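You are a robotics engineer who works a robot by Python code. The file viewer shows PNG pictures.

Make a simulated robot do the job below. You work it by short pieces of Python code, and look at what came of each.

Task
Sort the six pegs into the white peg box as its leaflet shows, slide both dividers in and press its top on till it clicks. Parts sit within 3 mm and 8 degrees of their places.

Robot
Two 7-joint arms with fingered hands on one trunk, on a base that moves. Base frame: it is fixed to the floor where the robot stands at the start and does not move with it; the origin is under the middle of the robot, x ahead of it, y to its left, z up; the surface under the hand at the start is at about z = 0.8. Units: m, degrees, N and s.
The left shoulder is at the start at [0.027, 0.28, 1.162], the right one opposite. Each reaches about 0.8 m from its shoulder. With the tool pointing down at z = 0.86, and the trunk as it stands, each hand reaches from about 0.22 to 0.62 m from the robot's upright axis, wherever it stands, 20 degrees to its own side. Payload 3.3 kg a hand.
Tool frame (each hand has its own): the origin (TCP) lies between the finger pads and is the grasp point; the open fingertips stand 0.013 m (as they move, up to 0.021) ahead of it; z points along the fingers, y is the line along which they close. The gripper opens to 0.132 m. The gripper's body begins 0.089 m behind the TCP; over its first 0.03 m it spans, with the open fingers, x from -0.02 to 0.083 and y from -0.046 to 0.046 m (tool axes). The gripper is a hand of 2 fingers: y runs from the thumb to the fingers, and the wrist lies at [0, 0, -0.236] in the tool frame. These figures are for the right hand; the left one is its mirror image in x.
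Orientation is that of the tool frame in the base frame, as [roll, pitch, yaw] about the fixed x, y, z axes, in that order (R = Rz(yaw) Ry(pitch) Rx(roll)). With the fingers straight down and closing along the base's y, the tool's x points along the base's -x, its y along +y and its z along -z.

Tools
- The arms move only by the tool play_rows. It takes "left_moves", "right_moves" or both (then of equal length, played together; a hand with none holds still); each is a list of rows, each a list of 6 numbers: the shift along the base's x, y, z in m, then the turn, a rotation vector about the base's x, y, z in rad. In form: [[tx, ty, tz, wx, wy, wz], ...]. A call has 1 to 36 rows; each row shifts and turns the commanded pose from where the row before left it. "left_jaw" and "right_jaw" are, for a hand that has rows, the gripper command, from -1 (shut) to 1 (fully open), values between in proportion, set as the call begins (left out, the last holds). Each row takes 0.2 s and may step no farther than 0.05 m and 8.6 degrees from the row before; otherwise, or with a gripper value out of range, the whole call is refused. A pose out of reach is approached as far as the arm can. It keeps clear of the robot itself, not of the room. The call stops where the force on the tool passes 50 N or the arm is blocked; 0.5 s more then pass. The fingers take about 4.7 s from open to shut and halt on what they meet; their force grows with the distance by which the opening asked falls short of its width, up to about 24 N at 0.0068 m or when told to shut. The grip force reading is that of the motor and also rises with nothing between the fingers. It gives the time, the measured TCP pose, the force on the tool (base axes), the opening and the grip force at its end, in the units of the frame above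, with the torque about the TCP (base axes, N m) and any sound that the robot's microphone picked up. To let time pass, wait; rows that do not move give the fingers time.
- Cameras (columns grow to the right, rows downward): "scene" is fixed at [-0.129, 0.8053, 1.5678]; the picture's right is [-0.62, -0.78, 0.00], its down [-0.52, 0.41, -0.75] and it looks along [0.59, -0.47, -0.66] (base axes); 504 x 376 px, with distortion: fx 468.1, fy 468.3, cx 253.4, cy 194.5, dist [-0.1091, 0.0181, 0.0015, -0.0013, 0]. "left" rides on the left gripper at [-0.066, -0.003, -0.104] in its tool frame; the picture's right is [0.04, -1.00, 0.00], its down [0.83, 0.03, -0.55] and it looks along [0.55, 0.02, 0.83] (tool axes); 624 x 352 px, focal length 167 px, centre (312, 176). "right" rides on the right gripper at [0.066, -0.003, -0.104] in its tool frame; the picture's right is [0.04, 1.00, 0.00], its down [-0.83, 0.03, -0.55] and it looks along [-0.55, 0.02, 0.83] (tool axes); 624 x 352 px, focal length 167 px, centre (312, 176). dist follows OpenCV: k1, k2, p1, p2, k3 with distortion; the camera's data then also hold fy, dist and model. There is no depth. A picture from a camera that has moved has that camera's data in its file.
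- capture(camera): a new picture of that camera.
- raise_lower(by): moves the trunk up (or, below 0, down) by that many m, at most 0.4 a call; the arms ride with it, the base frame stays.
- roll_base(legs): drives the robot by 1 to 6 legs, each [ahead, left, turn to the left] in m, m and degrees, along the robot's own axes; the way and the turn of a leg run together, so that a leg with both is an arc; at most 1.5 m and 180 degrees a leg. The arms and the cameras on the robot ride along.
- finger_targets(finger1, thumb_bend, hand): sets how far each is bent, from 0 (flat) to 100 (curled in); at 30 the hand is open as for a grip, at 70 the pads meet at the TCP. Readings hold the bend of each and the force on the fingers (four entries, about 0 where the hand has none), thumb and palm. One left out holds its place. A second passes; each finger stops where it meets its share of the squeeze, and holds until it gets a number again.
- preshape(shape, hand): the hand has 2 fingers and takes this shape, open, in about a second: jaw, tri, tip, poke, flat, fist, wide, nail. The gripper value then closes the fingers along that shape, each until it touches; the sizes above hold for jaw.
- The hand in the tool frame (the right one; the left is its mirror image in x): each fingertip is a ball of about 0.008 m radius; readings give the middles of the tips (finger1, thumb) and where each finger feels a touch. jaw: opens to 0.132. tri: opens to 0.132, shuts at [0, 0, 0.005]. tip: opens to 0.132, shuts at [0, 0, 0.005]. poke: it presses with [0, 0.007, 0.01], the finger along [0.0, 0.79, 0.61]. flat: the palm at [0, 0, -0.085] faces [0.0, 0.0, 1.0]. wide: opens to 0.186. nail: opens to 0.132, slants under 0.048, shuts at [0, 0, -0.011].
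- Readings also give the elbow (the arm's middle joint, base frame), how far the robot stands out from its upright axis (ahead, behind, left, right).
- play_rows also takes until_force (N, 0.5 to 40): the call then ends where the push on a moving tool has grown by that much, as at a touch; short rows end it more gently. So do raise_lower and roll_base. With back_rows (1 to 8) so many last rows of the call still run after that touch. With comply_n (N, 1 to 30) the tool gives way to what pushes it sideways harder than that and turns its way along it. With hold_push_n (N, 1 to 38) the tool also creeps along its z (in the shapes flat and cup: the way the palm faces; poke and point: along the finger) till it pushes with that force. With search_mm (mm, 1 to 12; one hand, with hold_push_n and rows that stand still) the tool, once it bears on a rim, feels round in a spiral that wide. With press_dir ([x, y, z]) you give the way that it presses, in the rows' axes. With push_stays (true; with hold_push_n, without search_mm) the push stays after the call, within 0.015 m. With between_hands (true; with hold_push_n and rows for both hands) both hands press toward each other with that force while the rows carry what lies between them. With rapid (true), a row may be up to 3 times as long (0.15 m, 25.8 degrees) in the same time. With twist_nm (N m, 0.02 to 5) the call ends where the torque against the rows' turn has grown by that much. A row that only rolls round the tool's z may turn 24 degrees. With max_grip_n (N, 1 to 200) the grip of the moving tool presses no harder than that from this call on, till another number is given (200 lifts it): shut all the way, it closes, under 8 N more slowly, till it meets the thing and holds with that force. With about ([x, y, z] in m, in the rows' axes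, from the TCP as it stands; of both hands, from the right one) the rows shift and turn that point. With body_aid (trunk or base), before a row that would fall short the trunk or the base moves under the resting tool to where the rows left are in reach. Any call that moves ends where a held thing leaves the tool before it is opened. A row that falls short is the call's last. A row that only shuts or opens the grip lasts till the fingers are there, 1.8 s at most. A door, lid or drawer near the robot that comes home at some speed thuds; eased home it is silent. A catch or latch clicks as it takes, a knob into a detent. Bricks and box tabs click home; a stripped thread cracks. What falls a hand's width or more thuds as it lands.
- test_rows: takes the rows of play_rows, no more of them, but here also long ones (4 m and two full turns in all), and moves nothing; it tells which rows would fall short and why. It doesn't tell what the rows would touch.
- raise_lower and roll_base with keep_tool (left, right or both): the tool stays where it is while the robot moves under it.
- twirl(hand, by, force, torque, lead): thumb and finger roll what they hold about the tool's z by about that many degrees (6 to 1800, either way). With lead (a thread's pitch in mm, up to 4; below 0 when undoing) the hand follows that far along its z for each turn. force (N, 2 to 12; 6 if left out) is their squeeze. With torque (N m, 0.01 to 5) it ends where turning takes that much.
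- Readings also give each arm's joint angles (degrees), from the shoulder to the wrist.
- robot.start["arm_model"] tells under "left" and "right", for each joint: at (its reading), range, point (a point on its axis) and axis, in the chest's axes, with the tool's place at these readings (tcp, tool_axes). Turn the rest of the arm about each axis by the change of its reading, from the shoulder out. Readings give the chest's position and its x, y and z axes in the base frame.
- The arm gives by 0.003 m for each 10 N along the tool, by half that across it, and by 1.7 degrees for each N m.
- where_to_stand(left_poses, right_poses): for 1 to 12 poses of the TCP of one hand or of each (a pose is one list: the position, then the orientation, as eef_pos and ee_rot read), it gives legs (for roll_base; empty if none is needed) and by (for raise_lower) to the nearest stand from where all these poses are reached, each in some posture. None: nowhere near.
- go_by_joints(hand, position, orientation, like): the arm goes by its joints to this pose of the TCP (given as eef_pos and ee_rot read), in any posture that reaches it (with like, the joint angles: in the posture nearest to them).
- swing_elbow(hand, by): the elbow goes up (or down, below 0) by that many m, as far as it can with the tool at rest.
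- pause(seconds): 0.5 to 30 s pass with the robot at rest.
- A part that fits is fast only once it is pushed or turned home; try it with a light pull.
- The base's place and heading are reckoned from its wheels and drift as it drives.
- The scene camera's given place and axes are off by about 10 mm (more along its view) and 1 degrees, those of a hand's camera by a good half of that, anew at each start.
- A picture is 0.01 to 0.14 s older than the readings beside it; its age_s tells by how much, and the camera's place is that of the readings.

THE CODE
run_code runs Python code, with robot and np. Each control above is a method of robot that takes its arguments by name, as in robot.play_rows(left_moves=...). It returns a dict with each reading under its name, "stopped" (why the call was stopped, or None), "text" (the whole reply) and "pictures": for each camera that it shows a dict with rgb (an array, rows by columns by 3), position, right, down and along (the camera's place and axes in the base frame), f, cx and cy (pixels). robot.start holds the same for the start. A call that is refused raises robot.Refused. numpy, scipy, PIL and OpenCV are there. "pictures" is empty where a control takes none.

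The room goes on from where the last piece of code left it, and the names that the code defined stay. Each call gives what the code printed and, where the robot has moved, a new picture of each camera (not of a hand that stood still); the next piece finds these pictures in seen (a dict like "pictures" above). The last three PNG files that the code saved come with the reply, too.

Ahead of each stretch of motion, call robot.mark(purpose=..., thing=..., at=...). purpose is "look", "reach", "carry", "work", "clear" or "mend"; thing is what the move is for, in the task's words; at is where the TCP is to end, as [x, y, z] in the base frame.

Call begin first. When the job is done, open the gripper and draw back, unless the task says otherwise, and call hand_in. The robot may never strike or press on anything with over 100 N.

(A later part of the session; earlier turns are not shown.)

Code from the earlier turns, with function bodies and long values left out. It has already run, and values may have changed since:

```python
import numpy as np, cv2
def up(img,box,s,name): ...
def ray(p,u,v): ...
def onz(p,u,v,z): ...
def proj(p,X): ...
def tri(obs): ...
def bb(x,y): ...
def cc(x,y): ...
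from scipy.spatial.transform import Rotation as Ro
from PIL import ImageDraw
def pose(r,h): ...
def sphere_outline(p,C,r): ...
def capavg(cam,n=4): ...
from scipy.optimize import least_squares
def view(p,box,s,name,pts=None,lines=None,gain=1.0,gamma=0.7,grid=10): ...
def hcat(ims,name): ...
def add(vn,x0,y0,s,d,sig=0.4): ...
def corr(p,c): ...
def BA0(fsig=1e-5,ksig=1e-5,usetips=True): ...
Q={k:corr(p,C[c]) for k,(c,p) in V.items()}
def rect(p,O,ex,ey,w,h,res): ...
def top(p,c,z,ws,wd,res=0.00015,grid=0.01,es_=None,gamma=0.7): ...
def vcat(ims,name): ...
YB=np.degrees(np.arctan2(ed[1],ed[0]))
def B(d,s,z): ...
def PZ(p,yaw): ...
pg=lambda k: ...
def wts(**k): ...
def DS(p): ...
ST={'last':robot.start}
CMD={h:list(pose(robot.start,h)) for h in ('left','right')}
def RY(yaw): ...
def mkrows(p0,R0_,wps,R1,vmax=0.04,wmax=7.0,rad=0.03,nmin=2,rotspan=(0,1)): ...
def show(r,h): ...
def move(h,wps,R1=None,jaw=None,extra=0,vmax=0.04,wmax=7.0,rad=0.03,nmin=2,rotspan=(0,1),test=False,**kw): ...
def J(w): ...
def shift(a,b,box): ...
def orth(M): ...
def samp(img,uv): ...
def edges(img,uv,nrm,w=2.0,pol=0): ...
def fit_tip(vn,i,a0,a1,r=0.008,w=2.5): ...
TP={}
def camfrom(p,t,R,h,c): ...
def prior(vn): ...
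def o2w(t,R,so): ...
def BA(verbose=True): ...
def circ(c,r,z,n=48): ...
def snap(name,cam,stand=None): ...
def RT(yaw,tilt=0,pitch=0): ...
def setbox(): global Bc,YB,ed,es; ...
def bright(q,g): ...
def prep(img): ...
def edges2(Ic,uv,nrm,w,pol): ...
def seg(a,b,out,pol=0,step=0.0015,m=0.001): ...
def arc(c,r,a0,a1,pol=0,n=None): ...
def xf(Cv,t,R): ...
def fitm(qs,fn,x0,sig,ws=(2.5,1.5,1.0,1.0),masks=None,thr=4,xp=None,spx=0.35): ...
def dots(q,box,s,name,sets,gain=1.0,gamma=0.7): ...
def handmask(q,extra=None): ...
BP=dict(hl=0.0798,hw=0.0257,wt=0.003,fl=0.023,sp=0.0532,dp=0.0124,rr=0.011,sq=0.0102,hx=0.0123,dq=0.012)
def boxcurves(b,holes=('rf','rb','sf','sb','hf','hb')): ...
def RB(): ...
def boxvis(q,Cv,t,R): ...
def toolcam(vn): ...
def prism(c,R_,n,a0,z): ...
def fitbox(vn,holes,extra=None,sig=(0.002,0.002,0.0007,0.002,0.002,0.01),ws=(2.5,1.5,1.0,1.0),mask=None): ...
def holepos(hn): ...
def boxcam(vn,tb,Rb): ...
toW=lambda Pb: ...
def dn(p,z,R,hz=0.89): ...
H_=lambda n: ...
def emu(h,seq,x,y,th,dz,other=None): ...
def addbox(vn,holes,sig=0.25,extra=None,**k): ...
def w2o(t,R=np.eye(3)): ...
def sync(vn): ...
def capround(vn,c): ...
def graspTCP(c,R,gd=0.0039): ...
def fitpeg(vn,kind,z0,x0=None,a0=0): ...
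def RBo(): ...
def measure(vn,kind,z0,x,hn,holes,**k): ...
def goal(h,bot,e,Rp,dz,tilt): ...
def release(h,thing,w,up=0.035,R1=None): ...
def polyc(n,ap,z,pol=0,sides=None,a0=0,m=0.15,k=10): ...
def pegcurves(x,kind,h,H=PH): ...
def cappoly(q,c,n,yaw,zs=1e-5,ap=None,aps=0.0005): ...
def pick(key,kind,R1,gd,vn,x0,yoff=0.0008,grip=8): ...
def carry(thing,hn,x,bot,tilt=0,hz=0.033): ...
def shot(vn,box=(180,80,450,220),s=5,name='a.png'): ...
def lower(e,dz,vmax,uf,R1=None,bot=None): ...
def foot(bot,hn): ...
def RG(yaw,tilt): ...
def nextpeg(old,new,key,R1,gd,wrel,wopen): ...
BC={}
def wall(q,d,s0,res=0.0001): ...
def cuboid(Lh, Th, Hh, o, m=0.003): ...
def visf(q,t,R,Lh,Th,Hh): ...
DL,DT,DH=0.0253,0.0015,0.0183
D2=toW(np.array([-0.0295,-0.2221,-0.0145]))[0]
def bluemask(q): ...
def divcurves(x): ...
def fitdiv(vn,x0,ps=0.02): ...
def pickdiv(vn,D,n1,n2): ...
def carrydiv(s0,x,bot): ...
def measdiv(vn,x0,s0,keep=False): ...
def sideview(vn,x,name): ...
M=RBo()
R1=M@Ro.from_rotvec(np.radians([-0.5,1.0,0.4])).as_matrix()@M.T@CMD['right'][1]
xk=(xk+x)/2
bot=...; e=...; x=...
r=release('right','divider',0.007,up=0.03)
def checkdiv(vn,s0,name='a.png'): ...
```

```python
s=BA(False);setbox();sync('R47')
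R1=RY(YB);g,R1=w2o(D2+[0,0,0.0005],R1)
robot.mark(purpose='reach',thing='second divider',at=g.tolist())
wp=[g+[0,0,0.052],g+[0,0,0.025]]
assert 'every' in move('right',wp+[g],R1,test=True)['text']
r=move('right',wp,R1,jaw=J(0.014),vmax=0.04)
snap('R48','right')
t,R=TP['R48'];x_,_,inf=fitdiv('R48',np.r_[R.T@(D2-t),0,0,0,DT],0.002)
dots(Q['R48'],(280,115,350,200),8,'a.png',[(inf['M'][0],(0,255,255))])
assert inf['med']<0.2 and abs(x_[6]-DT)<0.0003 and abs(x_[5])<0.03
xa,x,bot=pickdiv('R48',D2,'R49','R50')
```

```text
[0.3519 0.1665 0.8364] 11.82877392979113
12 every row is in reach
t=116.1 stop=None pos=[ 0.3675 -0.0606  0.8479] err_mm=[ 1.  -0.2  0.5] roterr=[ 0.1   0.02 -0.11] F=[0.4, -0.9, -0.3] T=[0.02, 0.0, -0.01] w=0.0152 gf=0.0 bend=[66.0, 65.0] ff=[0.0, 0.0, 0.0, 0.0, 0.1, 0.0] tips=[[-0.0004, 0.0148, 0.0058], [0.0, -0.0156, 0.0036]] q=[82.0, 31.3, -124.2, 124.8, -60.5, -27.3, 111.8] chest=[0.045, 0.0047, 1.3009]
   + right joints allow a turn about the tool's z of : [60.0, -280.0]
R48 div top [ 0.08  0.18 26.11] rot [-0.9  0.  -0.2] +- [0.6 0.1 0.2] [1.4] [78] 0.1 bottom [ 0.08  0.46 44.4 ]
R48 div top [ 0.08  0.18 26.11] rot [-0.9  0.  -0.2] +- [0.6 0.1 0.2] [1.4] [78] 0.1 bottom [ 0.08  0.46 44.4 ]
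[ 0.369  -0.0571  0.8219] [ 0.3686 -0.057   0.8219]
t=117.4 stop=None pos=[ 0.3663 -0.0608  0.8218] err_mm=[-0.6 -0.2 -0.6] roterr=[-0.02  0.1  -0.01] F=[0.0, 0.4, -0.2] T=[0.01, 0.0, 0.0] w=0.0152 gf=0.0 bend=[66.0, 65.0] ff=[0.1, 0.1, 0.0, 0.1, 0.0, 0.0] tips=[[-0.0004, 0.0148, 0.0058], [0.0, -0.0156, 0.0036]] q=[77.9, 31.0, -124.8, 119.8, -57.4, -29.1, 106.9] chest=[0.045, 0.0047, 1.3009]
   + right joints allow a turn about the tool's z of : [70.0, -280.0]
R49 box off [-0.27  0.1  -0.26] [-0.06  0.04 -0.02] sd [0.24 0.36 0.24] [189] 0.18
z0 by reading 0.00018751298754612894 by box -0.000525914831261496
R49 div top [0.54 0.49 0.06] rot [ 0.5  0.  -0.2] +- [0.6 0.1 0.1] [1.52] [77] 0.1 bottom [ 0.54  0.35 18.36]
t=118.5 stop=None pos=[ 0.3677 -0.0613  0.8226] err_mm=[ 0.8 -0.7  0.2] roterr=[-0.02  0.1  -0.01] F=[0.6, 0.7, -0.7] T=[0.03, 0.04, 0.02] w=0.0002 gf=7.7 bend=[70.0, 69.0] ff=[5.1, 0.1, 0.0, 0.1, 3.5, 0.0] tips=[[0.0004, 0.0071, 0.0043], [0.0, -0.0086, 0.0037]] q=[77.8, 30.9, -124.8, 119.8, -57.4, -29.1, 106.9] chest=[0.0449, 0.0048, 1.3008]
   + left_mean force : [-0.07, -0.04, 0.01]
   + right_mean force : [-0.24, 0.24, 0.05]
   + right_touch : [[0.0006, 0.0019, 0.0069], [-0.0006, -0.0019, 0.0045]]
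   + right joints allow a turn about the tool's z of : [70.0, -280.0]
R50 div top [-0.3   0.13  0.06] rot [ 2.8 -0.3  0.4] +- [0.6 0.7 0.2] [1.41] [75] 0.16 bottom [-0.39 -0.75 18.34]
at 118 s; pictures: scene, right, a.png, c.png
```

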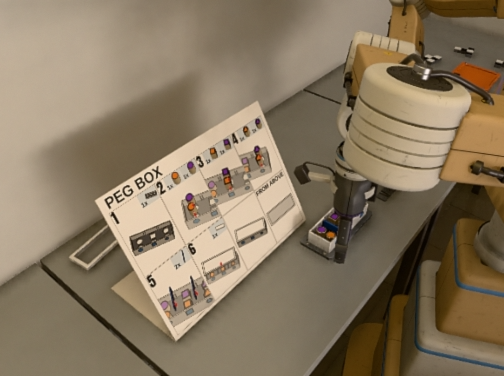

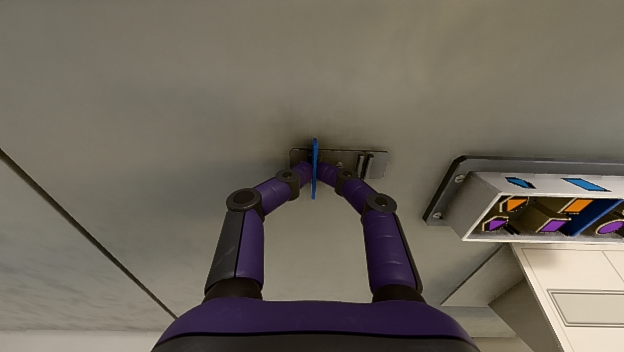

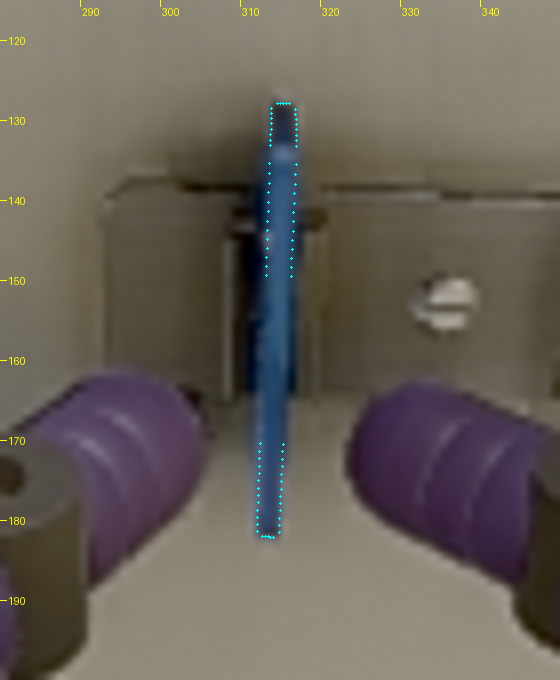

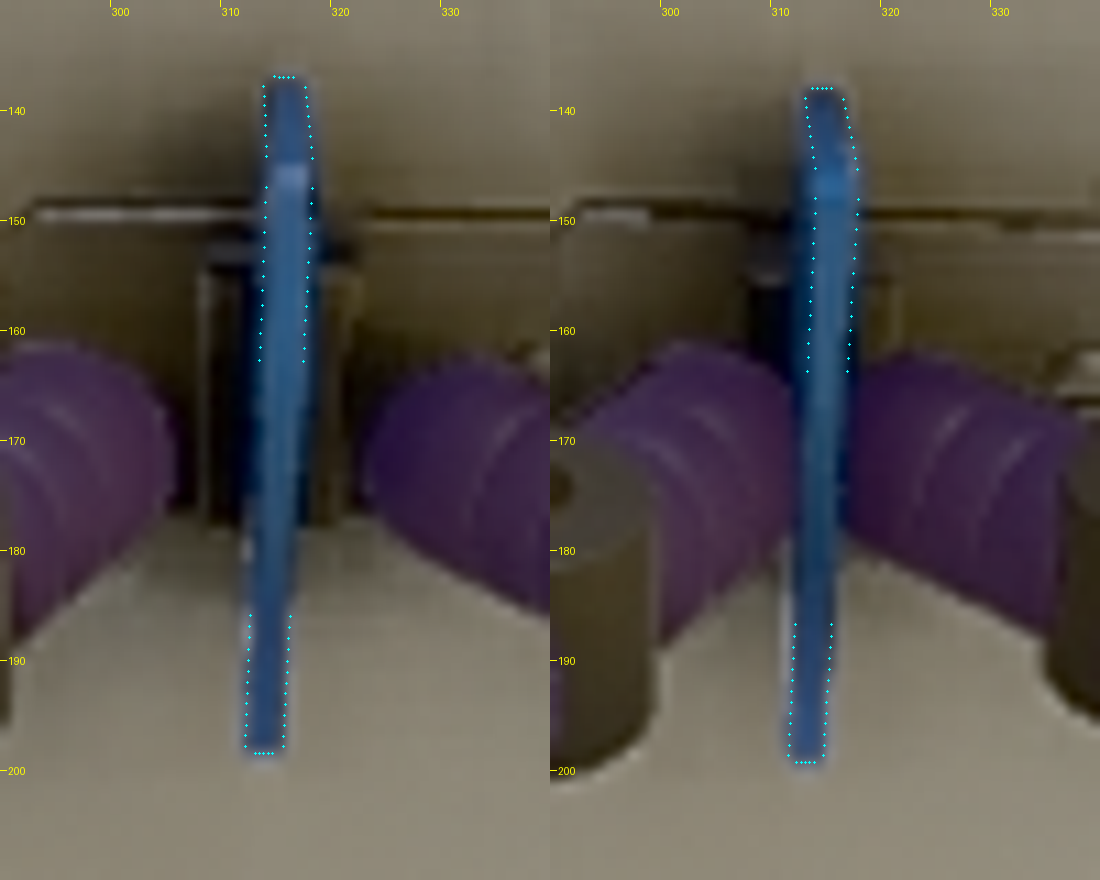

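```python
carrydiv(-0.0278,x,bot)
x,bot,e,Rp=measdiv('R51',x,-0.027);shot('R51',box=(270,110,360,210),s=9)
sideview('L51',x,'b.png');
```

```text
14 every row is in reach
t=122.3 stop=None pos=[0.3569 0.1353 0.8637] err_mm=[-0.  -0.4 -1.1] roterr=[-0.33 -0.16 -0.12] F=[-0.3, -0.8, 0.2] T=[0.02, 0.04, 0.01] w=0.0 gf=7.9 bend=[70.0, 70.0] ff=[6.9, 0.1, 0.0, 0.0, 6.9, 0.0] tips=[[0.0004, 0.0071, 0.0043], [0.0, -0.0086, 0.0037]] q=[83.8, 1.6, -114.3, 88.9, -63.0, -7.2, 110.1] chest=[0.044, 0.0057, 1.3022]
   + right_touch : [[-0.0001, 0.0005, 0.0053], [0.0003, -0.0027, 0.0042]]
   + right joints allow a turn about the tool's z of : [70.0, -300.0]
R51 div top [-0.14  0.2   0.03] rot [ 2.9 -1.4  0.2] +- [0.7 0.8 0.2] [1.57] [70] 0.16 bottom [-0.57 -0.72 18.3 ]
R51 box off [-0.02 -0.94 -0.87] [-0.01 -0.05 -0.04] sd [0.06 0.09 0.12] [164] 0.1
foot-slot (d,s,z over rim) mm [ 0.2  -0.34 10.24] rot in box [-0.4 -1.4  0.1] tool [ -0.4 -27.4  28.6]
L51 box off [ 0.51 -0.42 -0.33] [ 0.02 -0.02 -0.09] sd [0.08 0.25 0.31] [230] 0.11
at 122 s; pictures: scene, right, a.png, b.png
```

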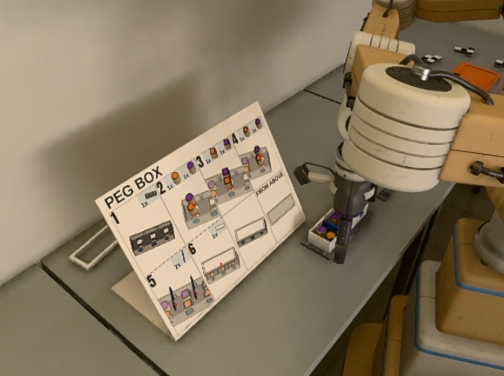

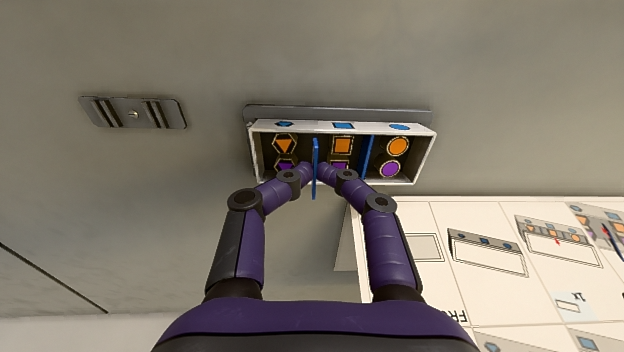

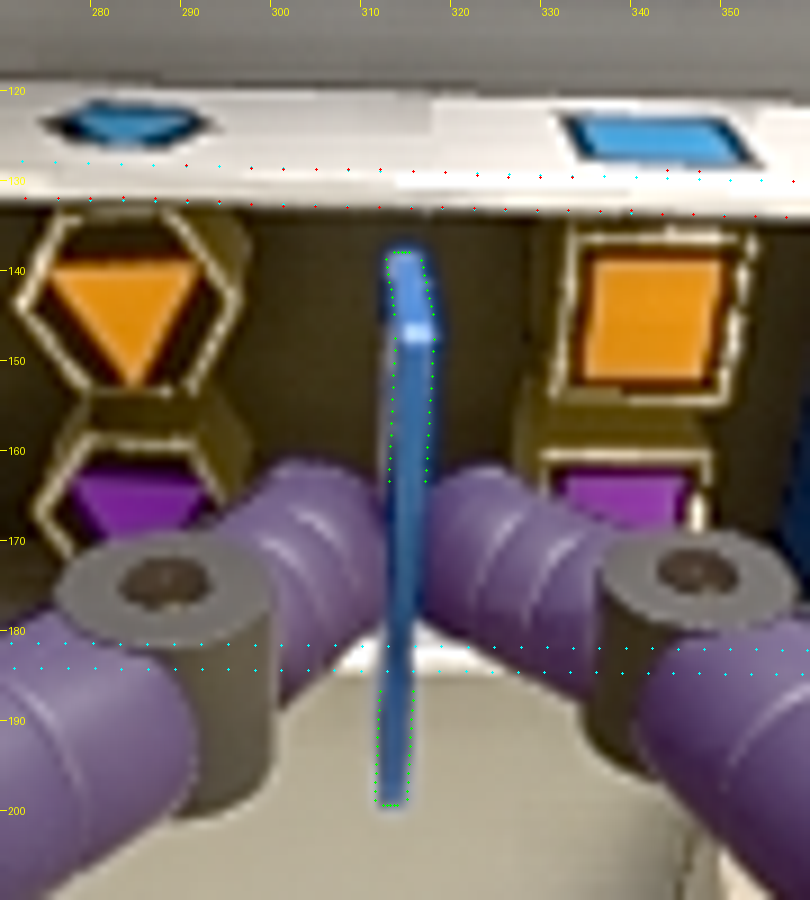

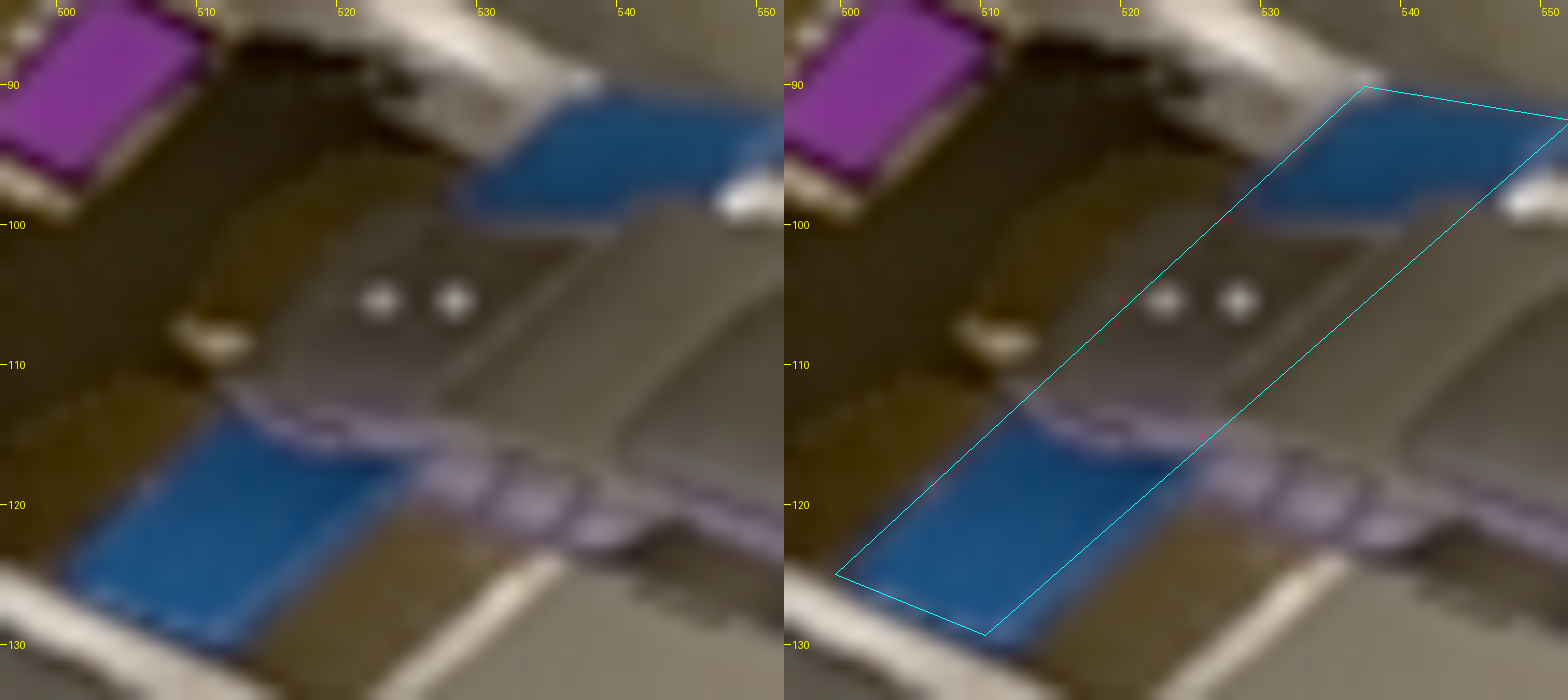

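```python
xk=x.copy()
r=lower(np.array([0,-0.00025,e[2]]),0.001,0.003,4)
x,bot,e,Rp=measdiv('R52',xk,-0.027,keep=True)
if r['stopped'] is None and abs(e[1])<0.00045 and abs(e[0]-0.0001)<0.0005:
    r=lower(np.array([0,0,e[2]]),-0.013,0.003,4)
    x,bot,e,Rp=measdiv('R53',xk,-0.027,keep=True);shot('R53',box=(270,120,360,220),s=8,name='b.png')
```

```text
t=123.6 stop=None pos=[0.3571 0.1361 0.8543] err_mm=[ 0.2  0.2 -1.2] roterr=[-0.33 -0.16 -0.12] F=[-0.4, -0.6, -0.4] T=[0.02, -0.02, -0.02] w=0.0 gf=8.6 bend=[70.0, 70.0] ff=[6.8, 0.0, 0.1, 0.0, 6.9, 0.1] tips=[[0.0004, 0.0071, 0.0043], [0.0, -0.0086, 0.0037]] q=[82.4, 1.2, -115.0, 87.2, -62.1, -7.8, 108.9] chest=[0.044, 0.0057, 1.3022]
   + right_touch : [[0.0001, 0.0011, 0.0054], [-0.0002, -0.0024, 0.0034]]
   + right joints allow a turn about the tool's z of : [70.0, -300.0]
R52 div top [-0.36  0.26  0.03] rot [ 2.7 -1.3  0.3] +- [0.7 0.9 0.2] [1.53] [70] 0.16 bottom [-0.78 -0.62 18.3 ]
R52 box off [ 0.22 -0.51 -0.43] [ 0.01 -0.03  0.01] sd [0.05 0.09 0.11] [168] 0.18
foot-slot (d,s,z over rim) mm [ 0.19 -0.43  0.15] rot in box [-0.5 -1.4  0.1] tool [ -0.4 -27.5  18.5]
t=125.3 stop=stopped in row 6 (right hand): the force on the tool changed by as much as was asked; the commanded pose now lies on the row's line, as far along as the tool got pos=[0.3586 0.1359 0.8471] err_mm=[ 1.7 -0.   4.7] roterr=[-0.33 -0.16 -0.12] F=[1.6, -0.1, 0.8] T=[-0.01, 0.01, 0.04] w=0.0 gf=8.8 bend=[71.0, 70.0] ff=[7.4, 0.0, 0.0, 0.0, 7.3, 0.0] tips=[[0.0004, 0.0071, 0.0043], [0.0, -0.0086, 0.0037]] q=[81.5, 1.1, -115.4, 86.1, -61.5, -8.2, 108.1] chest=[0.0442, 0.0058, 1.3022]
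   + right_touch : [[0.0, 0.0012, 0.0047], [0.0003, -0.0024, 0.0038]]
   + right joints allow a turn about the tool's z of : [80.0, -300.0]
   + stopped in row 6 (right hand) : the force on the tool changed by as much as was asked; the commanded pose now lies on the row's line, as far along as the tool got
R53 div top [-0.47  0.03  0.05] rot [2.3 0.8 1.2] +- [0.7 1.  0.2] [1.69] [76] 0.22 bottom [-0.2  -0.7  18.34]
R53 box off [ 0.68 -0.27 -0.67] [ 0.03 -0.08 -0.05] sd [0.05 0.1  0.11] [160] 0.1
foot-slot (d,s,z over rim) mm [ 1.1  -0.58 -6.69] rot in box [-0.5 -1.4  0.1] tool [  0.5 -27.6  11.6]
at 125 s; pictures: scene, right, b.png
```

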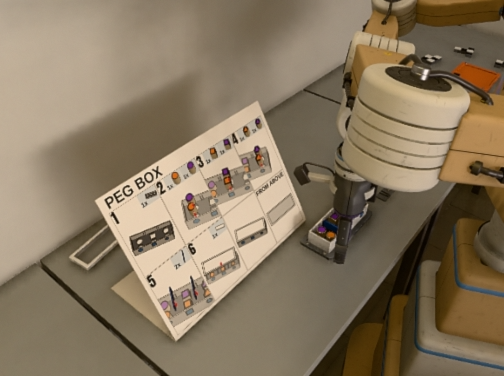

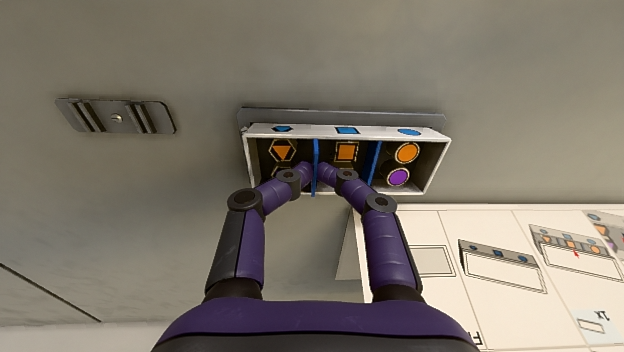

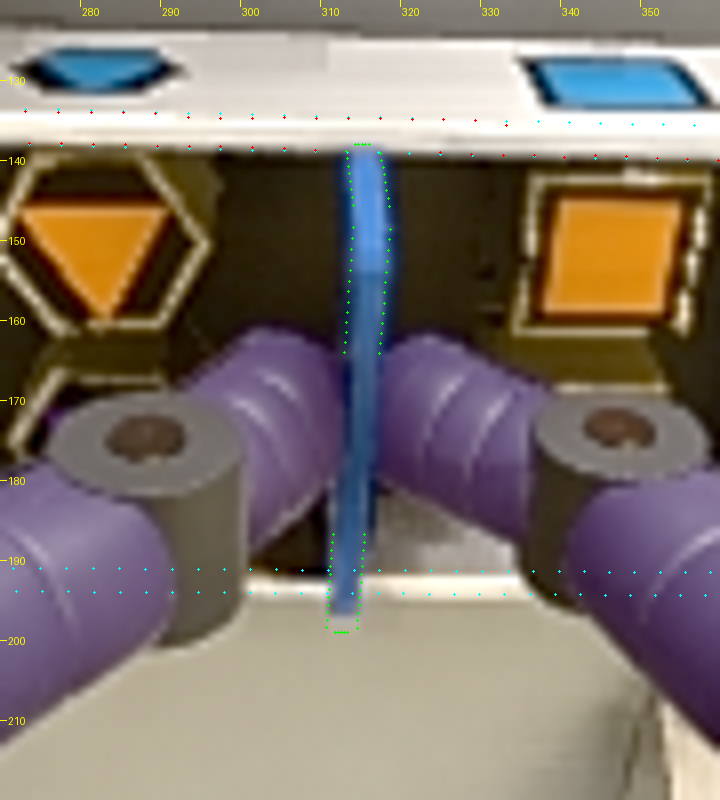

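```python
tb,Rb=ST['m'][2:];qr=boxcam('R53',tb,Rb)
ql=sideview('L53',xk,'b.png')
ims=[]
for vn in ['R44','R45','R51','R52','R53']:
    ims.append(view(Q[vn],(302,125,328,205),12,None,grid=5))
hcat(ims,'a.png')
```

```text
L53 box off [ 0.31 -0.25  0.11] [ 0.08 -0.06 -0.06] sd [0.07 0.25 0.3 ] [240] 0.18
at 125 s; pictures: b.png, a.png
```

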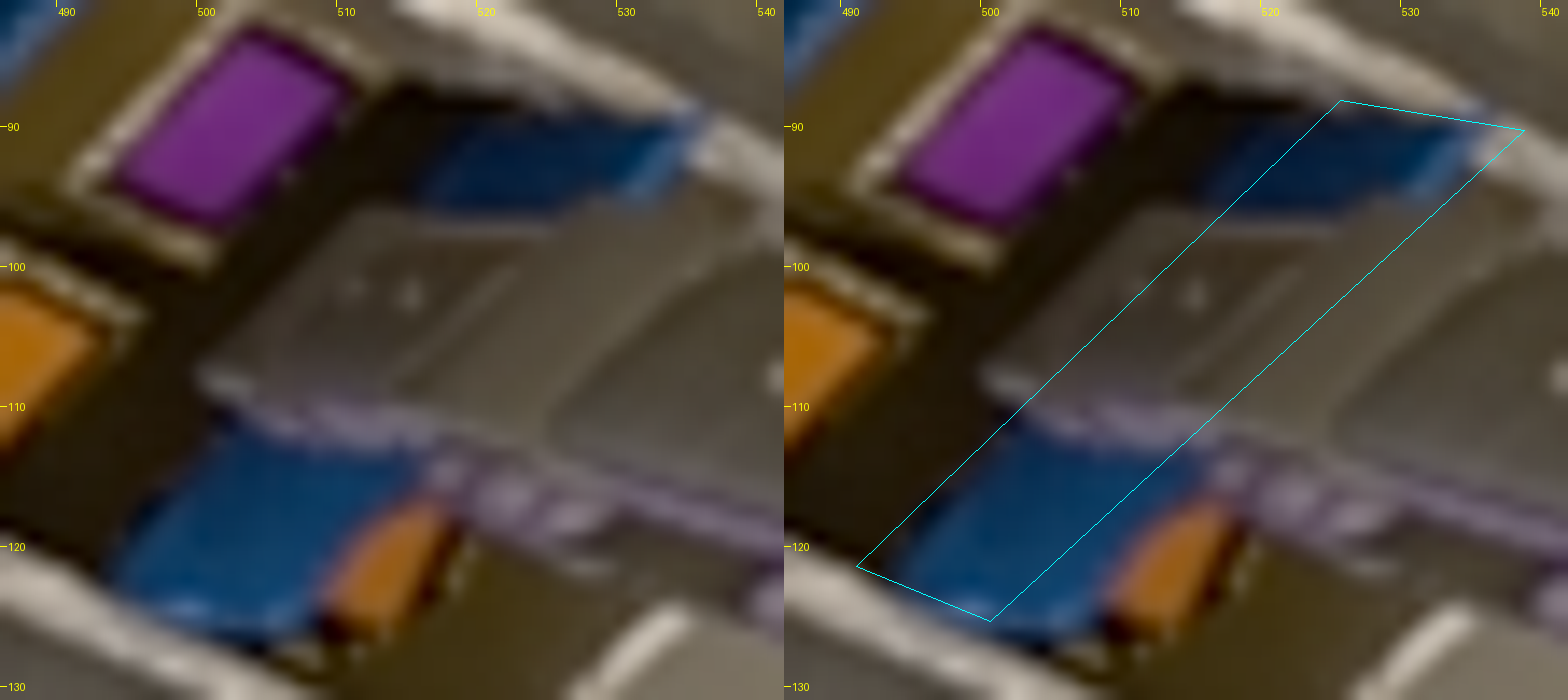

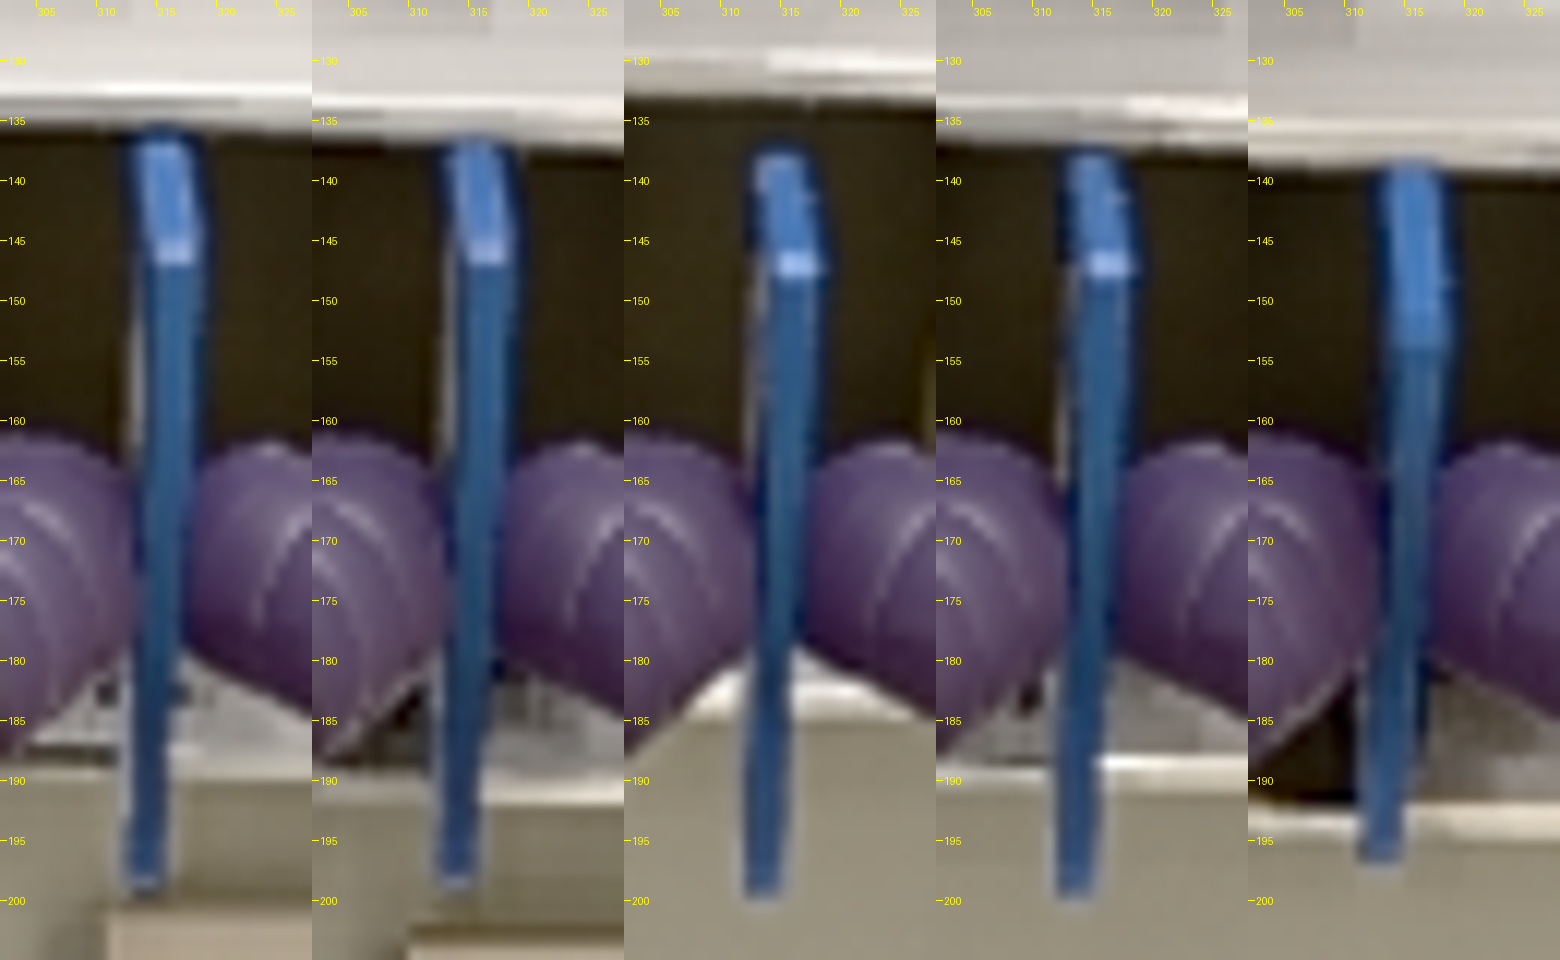

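```python
def side(q,s0,res=0.0001):
    im=rect(bright(q,1.4),np.array([-0.035,s0,0.035]),np.array([1.,0,0]),np.array([0,0,-1.]),700,620,res);dr=ImageDraw.Draw(im)
    for i in range(15):
        for j in range(13): xx=50*i;yy=50*j;k=5 if (i==7 and j==7) else 2;dr.line([(xx-k,yy),(xx+k,yy)],fill=(0,255,0));dr.line([(xx,yy-k),(xx,yy+k)],fill=(0,255,0))
    return im
tbl,Rbl,_=fitbox('L51',());ql51=boxcam('L51',tbl,Rbl)
hcat([side(ql51,-0.0259),side(ql,-0.026)],'a.png')
for nm,uv in [('front top',(316,153.3)),('back top',(312.8,197)),('front low vis',(315.3,138.5))]:
    print(nm,[(onz(qr,*uv,z)*1000).round(1).tolist() for z in (0.018,0.015,0.012,0.008,0.005,0,-0.004)])
print(tri([(qr,316,153.3),(ql,505,126.3)]),tri([(qr,312.8,197),(ql,536.3,89)]))
view(BC['R29'],(505,60,605,160),10,'b.png',gain=1.6,pts=proj(BC['R29'],np.array([[d,-0.027+k,z] for d in (-0.0257,-0.0227) for k in (-0.003,0.003) for z in (-0.0054,)])))
```

```text
L51 box off [ 0.51 -0.42 -0.33] [ 0.02 -0.02 -0.09] sd [0.08 0.25 0.31] [230] 0.11
front top [[-22.1, -27.9, 18.0], [-20.7, -27.7, 15.0], [-19.3, -27.4, 12.0], [-17.4, -27.1, 8.0], [-16.0, -26.8, 5.0], [-13.6, -26.4, 0.0], [-11.8, -26.1, -4.0]]
back top [[17.6, -28.5, 18.0], [20.1, -28.3, 15.0], [22.7, -28.0, 12.0], [26.0, -27.7, 8.0], [28.5, -27.5, 5.0], [32.7, -27.1, 0.0], [36.1, -26.8, -4.0]]
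front low vis [[-32.8, -28.9, 18.0], [-31.7, -28.7, 15.0], [-30.6, -28.5, 12.0], [-29.2, -28.2, 8.0], [-28.1, -28.0, 5.0], [-26.2, -27.6, 0.0], [-24.7, -27.3, -4.0]]
(array([-0.0228, -0.0275,  0.0167]), [0.0012, 0.0012]) (array([ 0.0275, -0.0276,  0.0061]), [0.0001, 0.0001])
at 125 s; pictures: a.png, b.png
```

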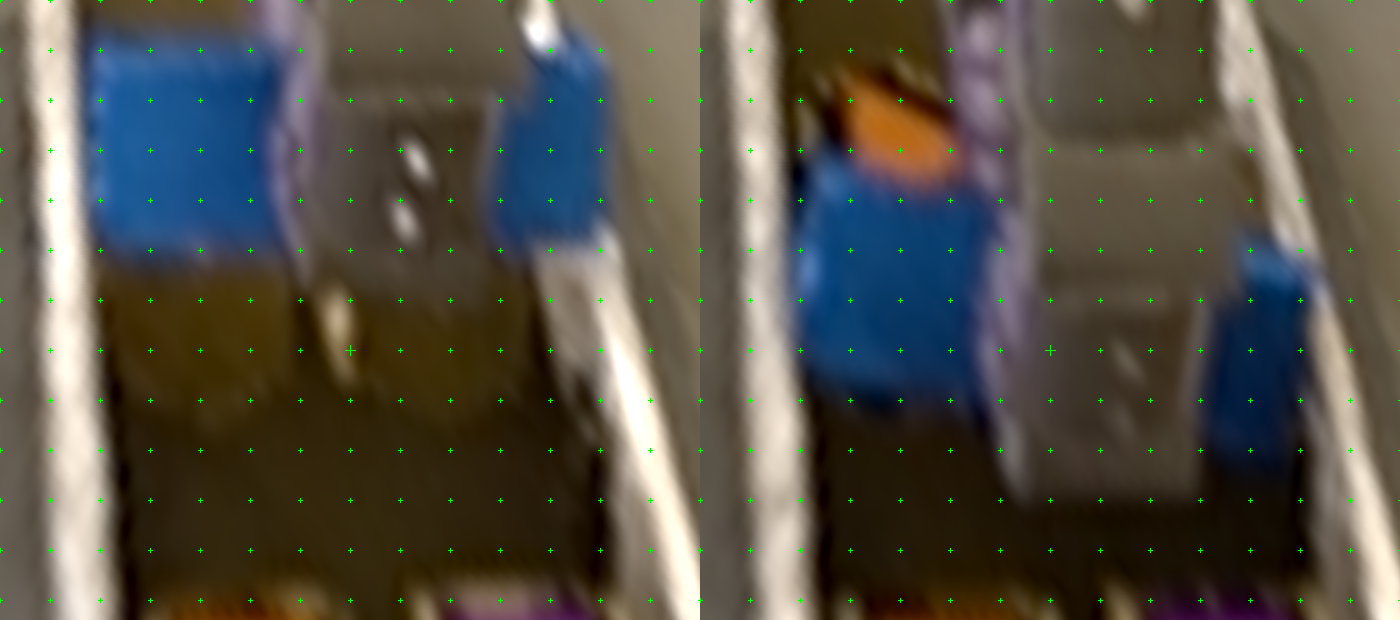

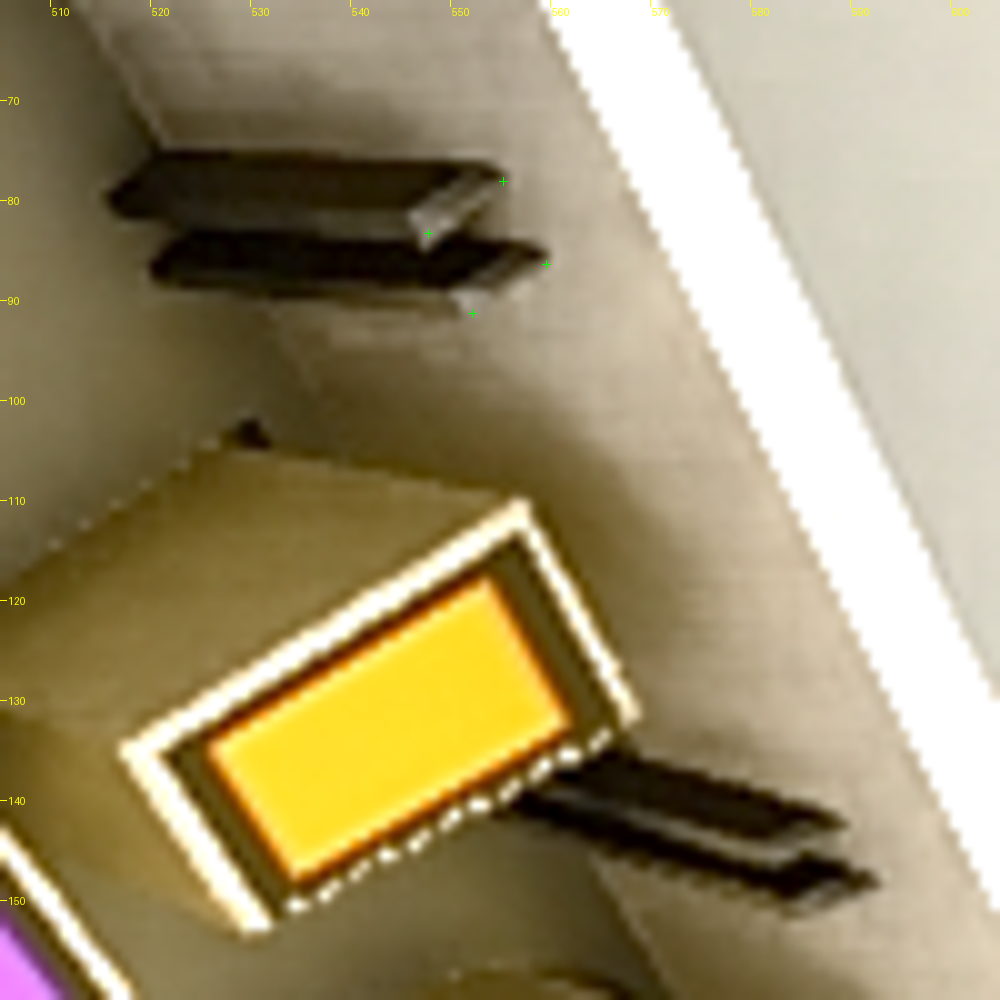

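```python
M=RBo();p0,R0_=CMD['right'];tb,Rb=ST['m'][2:]
dR=Ro.from_rotvec([0,np.radians(-10.0),0]).as_matrix();R1=M@dR@M.T@R0_
tip=np.array([0,0,0.0048]);tipb=tb+Rb@tip;print(tipb)
want=np.array([-0.0004,tipb[1]+0.0002,0.0162])
g=p0+R0_@tip+M@(want-tipb)-R1@tip
robot.mark(purpose='mend',thing='second divider',at=g.tolist())
r=move('right',[g],R1,vmax=0.003,wmax=3.5,rotspan=(0.15,1))
snap('R54','right');tb,Rb,ib=fitbox('R54',(),np.array([[309,135],[321,135],[309,202],[321,202]]));qr=boxcam('R54',tb,Rb);print(tb*1000)
snap('L54','left');tbl,Rbl,_=fitbox('L54',());ql=boxcam('L54',tbl,Rbl)
hcat([view(Q['R54'],(302,125,328,205),12,None,grid=5),side(ql,-0.026)],'a.png')
```

```text
[ 0.0005 -0.0274  0.0068]
t=127.0 stop=None pos=[0.3564 0.135  0.8563] err_mm=[-0.4 -0.8 -0.1] roterr=[-0.29  0.05  0.03] F=[0.1, 0.3, -0.6] T=[-0.04, -0.01, 0.02] w=0.0 gf=7.7 bend=[71.0, 70.0] ff=[7.1, 0.0, 0.0, 0.0, 6.9, 0.0] tips=[[0.0004, 0.0071, 0.0043], [0.0, -0.0086, 0.0037]] q=[82.3, -3.4, -116.5, 92.5, -67.1, -19.1, 119.1] chest=[0.0438, 0.0057, 1.3022]
   + right_touch : [[-0.0003, 0.0011, 0.0056], [0.0006, -0.0018, 0.0049]]
   + right joints allow a turn about the tool's z of : [60.0, -150.0]
R54 box off [ 1.17 -1.42 -0.59] [-0.   -0.03  0.05] sd [0.07 0.1  0.11] [173] 0.1
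[ -2.3492 -26.821   20.7597]
L54 box off [ 0.65 -0.51 -0.64] [ 0.06  0.01 -0.02] sd [0.08 0.26 0.32] [220] 0.18
at 127 s; pictures: scene, right, a.png
```

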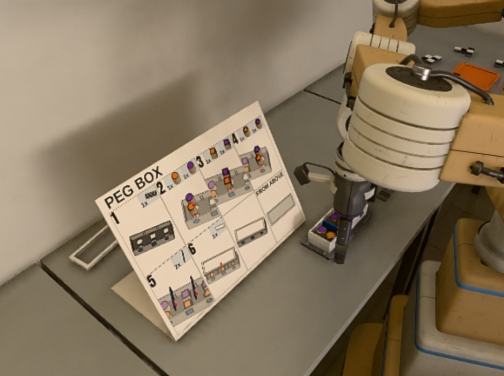

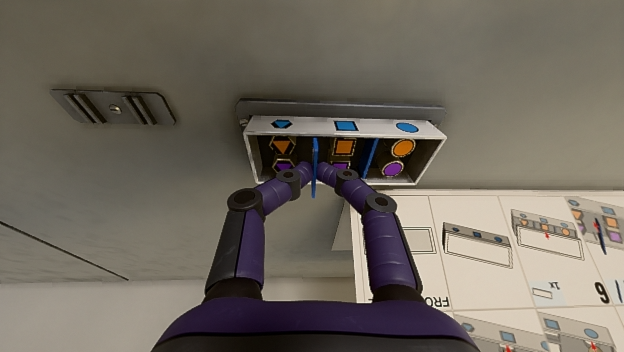

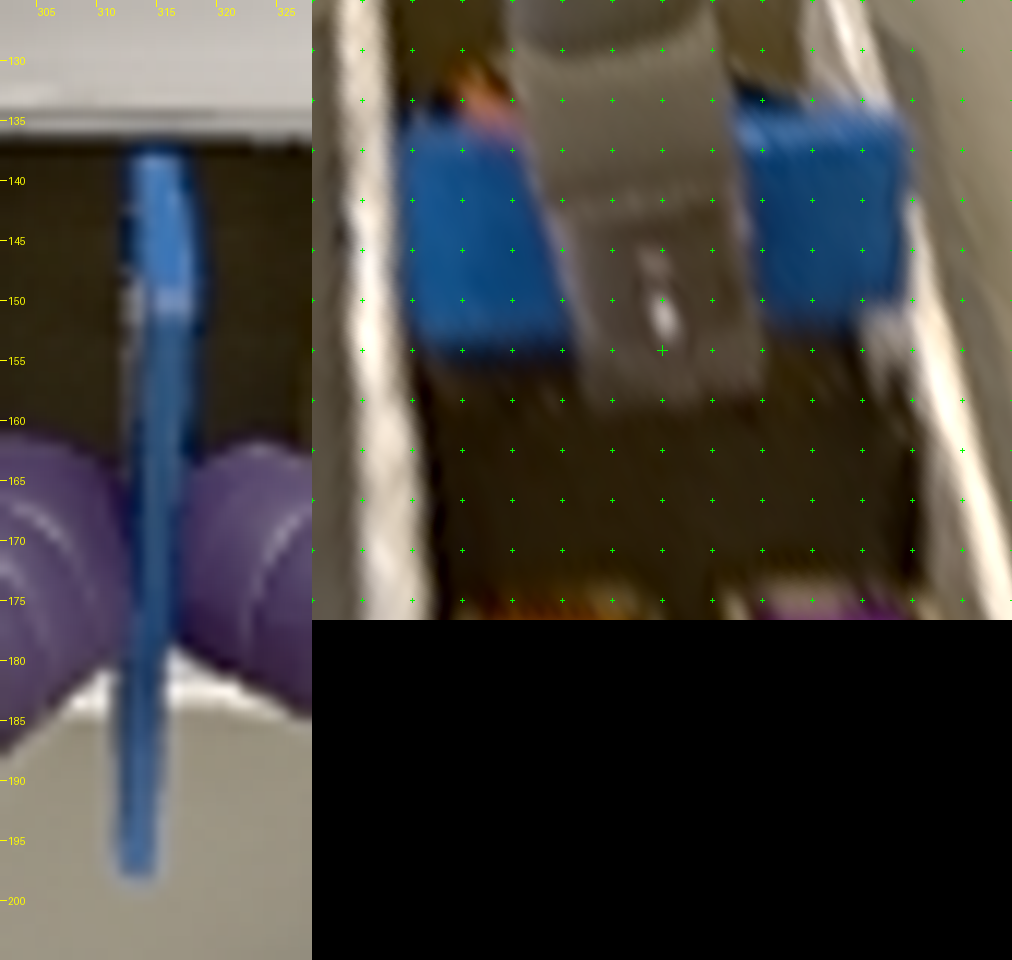

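```python
qt=toolcam('R54')
def vcorners(x):
    Pd=np.array([[DL-0.0002,0,DH-0.0003],[DL-0.0004,0,0.0004],[-DL+0.0003,0,0.0003]])
    return proj(qt,Ro.from_rotvec([0.045,x[2],0]).apply(Pd)+[x[0],0.0002,x[1]])[:,1]
res={}
for vn,v in [('R41',[136.1,144.8,197.7]),('R49',[136.9,145.8,198.5]),('R44',[136.3,146.0,199.0]),('R51',[137.6,147.0,199.9]),('R54',[137.1,150.2,198.3])]:
    s_=least_squares(lambda x:np.r_[(vcorners(x)-v)/0.25,(x[1]-0.0)/0.0005],[0,0,0],x_scale=[1e-3,1e-3,0.02]);res[vn]=s_.x
    print(vn,s_.x[:2]*1000,np.degrees(s_.x[2]),s_.fun.round(1))
for vn,k in [('R44','R44'),('R45','R44'),('R46','R44'),('R52','R51'),('R54','R54')]:
    tb_,Rb_,_=fitbox(vn,(),np.array([[309,135],[321,135],[309,202],[321,202]]));xx=res[k]
    Pd=(Ro.from_rotvec([0.045,xx[2],0]).apply(np.array([[DL,0,DH],[-DL,0,DH]]))+[xx[0],0.0002,xx[1]])@Rb_.T+tb_;print('  bottom corners',(Pd*1000).round(2).tolist())
xx=res['R54'];x,bot,ip=fitdiv('R54',np.array([xx[0],0.0002,xx[1],0.045,xx[2],0.004,DT]),0.003)
print((tb+Rb@bot)*1000,np.degrees(Ro.from_matrix(Rb@Ro.from_rotvec(x[3:6]).as_matrix()@RY(0).T).as_rotvec()))
for vn in ['R43','R47','R51','R54','R33','R36']:
    tb_,Rb_,_=fitbox(vn,());qq=boxcam(vn,tb_,Rb_)
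    def fn(y): return np.vstack([seg([-y[0],-0.076,0],[-y[0],0.076,0],[-1,0,0],1,0.002),seg([y[1],-0.076,0],[y[1],0.076,0],[1,0,0],1,0.002),seg([y[2],-0.076,0],[y[2],0.076,0],[1,0,0],-1,0.002)])
    y,sd,inf=fitm(qq,fn,[0.0257,0.0257,0.029],[0.001]*3,ws=(1.2,1),masks=handmask(qq));print('   walls',y*1000)
```

```text
R41 [1.2617 0.0766] 0.38787815619715305 [-0.2  0.1  0.2  0.2]
R49 [ 0.5704 -0.0683] 0.3408850096233886 [ 0.2 -0.1 -0.1 -0.1]
R44 [ 0.8922 -0.76  ] 0.6484521618552065 [ 2.  -0.8 -1.6 -1.5]
R51 [-0.0738 -0.6365] -0.014772998066136835 [ 1.7 -0.6 -1.4 -1.3]
R54 [-0.6723 -1.0127] 7.37022267855764 [ 3.  -1.5 -2.1 -2. ]
R44 box off [ 0.45 -0.98 -0.48] [-0.03 -0.04  0.02] sd [0.05 0.1  0.09] [157] 0.18
  bottom corners [[-26.07, 25.45, 2.79], [24.51, 25.52, 1.33]]
R45 box off [-0.08 -0.56 -0.03] [ 0.01  0.02 -0.03] sd [0.05 0.1  0.08] [163] 0.19
  bottom corners [[-25.9, 26.45, -1.09], [24.68, 26.48, -2.52]]
R46 box off [ 1.24 -0.56 -0.74] [0.01 0.   0.03] sd [0.05 0.11 0.08] [159] 0.18
  bottom corners [[-25.9, 26.54, -11.42], [24.68, 26.55, -12.87]]
R52 box off [ 0.23 -0.51 -0.44] [ 0.   -0.03  0.02] sd [0.05 0.09 0.11] [167] 0.18
  bottom corners [[-25.61, -27.5, 0.76], [24.99, -27.22, 0.85]]
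R54 box off [ 1.17 -1.42 -0.59] [-0.   -0.03  0.05] sd [0.07 0.1  0.11] [173] 0.1
  bottom corners [[-26.33, -26.96, 2.48], [24.22, -26.48, 4.72]]
R54 div top [-0.81  0.1  -1.03] rot [2.7 7.3 0.3] +- [0.6 0.2 0.1] [1.44] [76] 0.14 bottom [ 1.53 -0.75 17.1 ]
[ -0.9132 -26.8533   3.6318] [-0.3107 -2.5688  0.188 ]
R43 box off [ 0.18 -0.1  -0.86] [ 0.02  0.02 -0.03] sd [0.05 0.1  0.09] [176] 0.11
   walls [25.8197 26.9517 29.1186]
R47 box off [ 0.25 -0.03 -0.49] [-0.02 -0.03 -0.03] sd [0.05 0.1  0.1 ] [176] 0.18
   walls [25.8018 26.0225 27.8095]
R51 box off [-0.02 -0.94 -0.86] [-0.01 -0.05 -0.04] sd [0.06 0.09 0.12] [168] 0.11
   walls [25.779  26.1318 28.4557]
R54 box off [ 1.17 -1.42 -0.6 ] [ 0.01 -0.03  0.04] sd [0.07 0.1  0.1 ] [181] 0.11
   walls [25.8378 25.9603 29.032 ]
R33 box off [ 0.27  0.16 -0.59] [ 0.   -0.04 -0.05] sd [0.07 0.11 0.14] [157] 0.1
   walls [25.8009 25.8665 28.929 ]
R36 box off [ 0.04 -0.14 -0.89] [ 0.01 -0.05 -0.06] sd [0.04 0.08 0.1 ] [217] 0.11
   walls [25.8897 25.9383 29.2105]
at 127 s; pictures: none, as the robot has not moved
```

```python
xk=x.copy();M=RBo();R1=M@Ro.from_rotvec([0,np.radians(3.0),0]).as_matrix()@M.T@CMD['right'][1]
robot.mark(purpose='mend',thing='second divider',at=(CMD['right'][0]-[0,0,0.016]).tolist())
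r=lower(np.array([-0.0004,0,0.0036]),0.0012,0.0015,3,R1,bot)
x,bot,e,Rp=measdiv('R55',xk,-0.027,keep=True)
snap('L55','left');tbl,Rbl,_=fitbox('L55',());ql=boxcam('L55',tbl,Rbl)
hcat([view(Q['R55'],(302,125,328,205),9,None,grid=5),side(ql,-0.0255)],'a.png')
```

```text
t=127.8 stop=None pos=[0.3562 0.1353 0.8563] err_mm=[-1.9 -0.7  2.3] roterr=[ 0.07  0.13 -0.11] F=[-0.5, -0.5, -0.1] T=[-0.02, 0.01, -0.01] w=0.0 gf=8.3 bend=[71.0, 70.0] ff=[7.1, 0.0, 0.0, 0.0, 7.1, 0.0] tips=[[0.0004, 0.0071, 0.0043], [0.0, -0.0086, 0.0037]] q=[82.1, -1.3, -115.8, 91.5, -65.0, -16.6, 115.6] chest=[0.044, 0.0057, 1.3022]
   + right_touch : [[0.0006, 0.0011, 0.0047], [0.0001, -0.0013, 0.005]]
   + right joints allow a turn about the tool's z of : [60.0, -160.0]
R55 div top [ 0.13  0.04 -1.05] rot [2.3 5.4 0.2] +- [0.7 0.7 0.1] [1.46] [69] 0.13 bottom [ 1.85 -0.69 17.15]
R55 box off [ 0.52 -1.09  0.38] [ 0.03 -0.01 -0.04] sd [0.07 0.1  0.11] [168] 0.14
foot-slot (d,s,z over rim) mm [-1.08  0.3   1.81] rot in box [0.1 0.3 0.2] tool [ -1.7 -26.8  19. ]
L55 box off [ 0.63 -0.66 -0.74] [ 0.06 -0.01 -0.06] sd [0.08 0.26 0.31] [224] 0.17
at 128 s; pictures: scene, right, a.png
```

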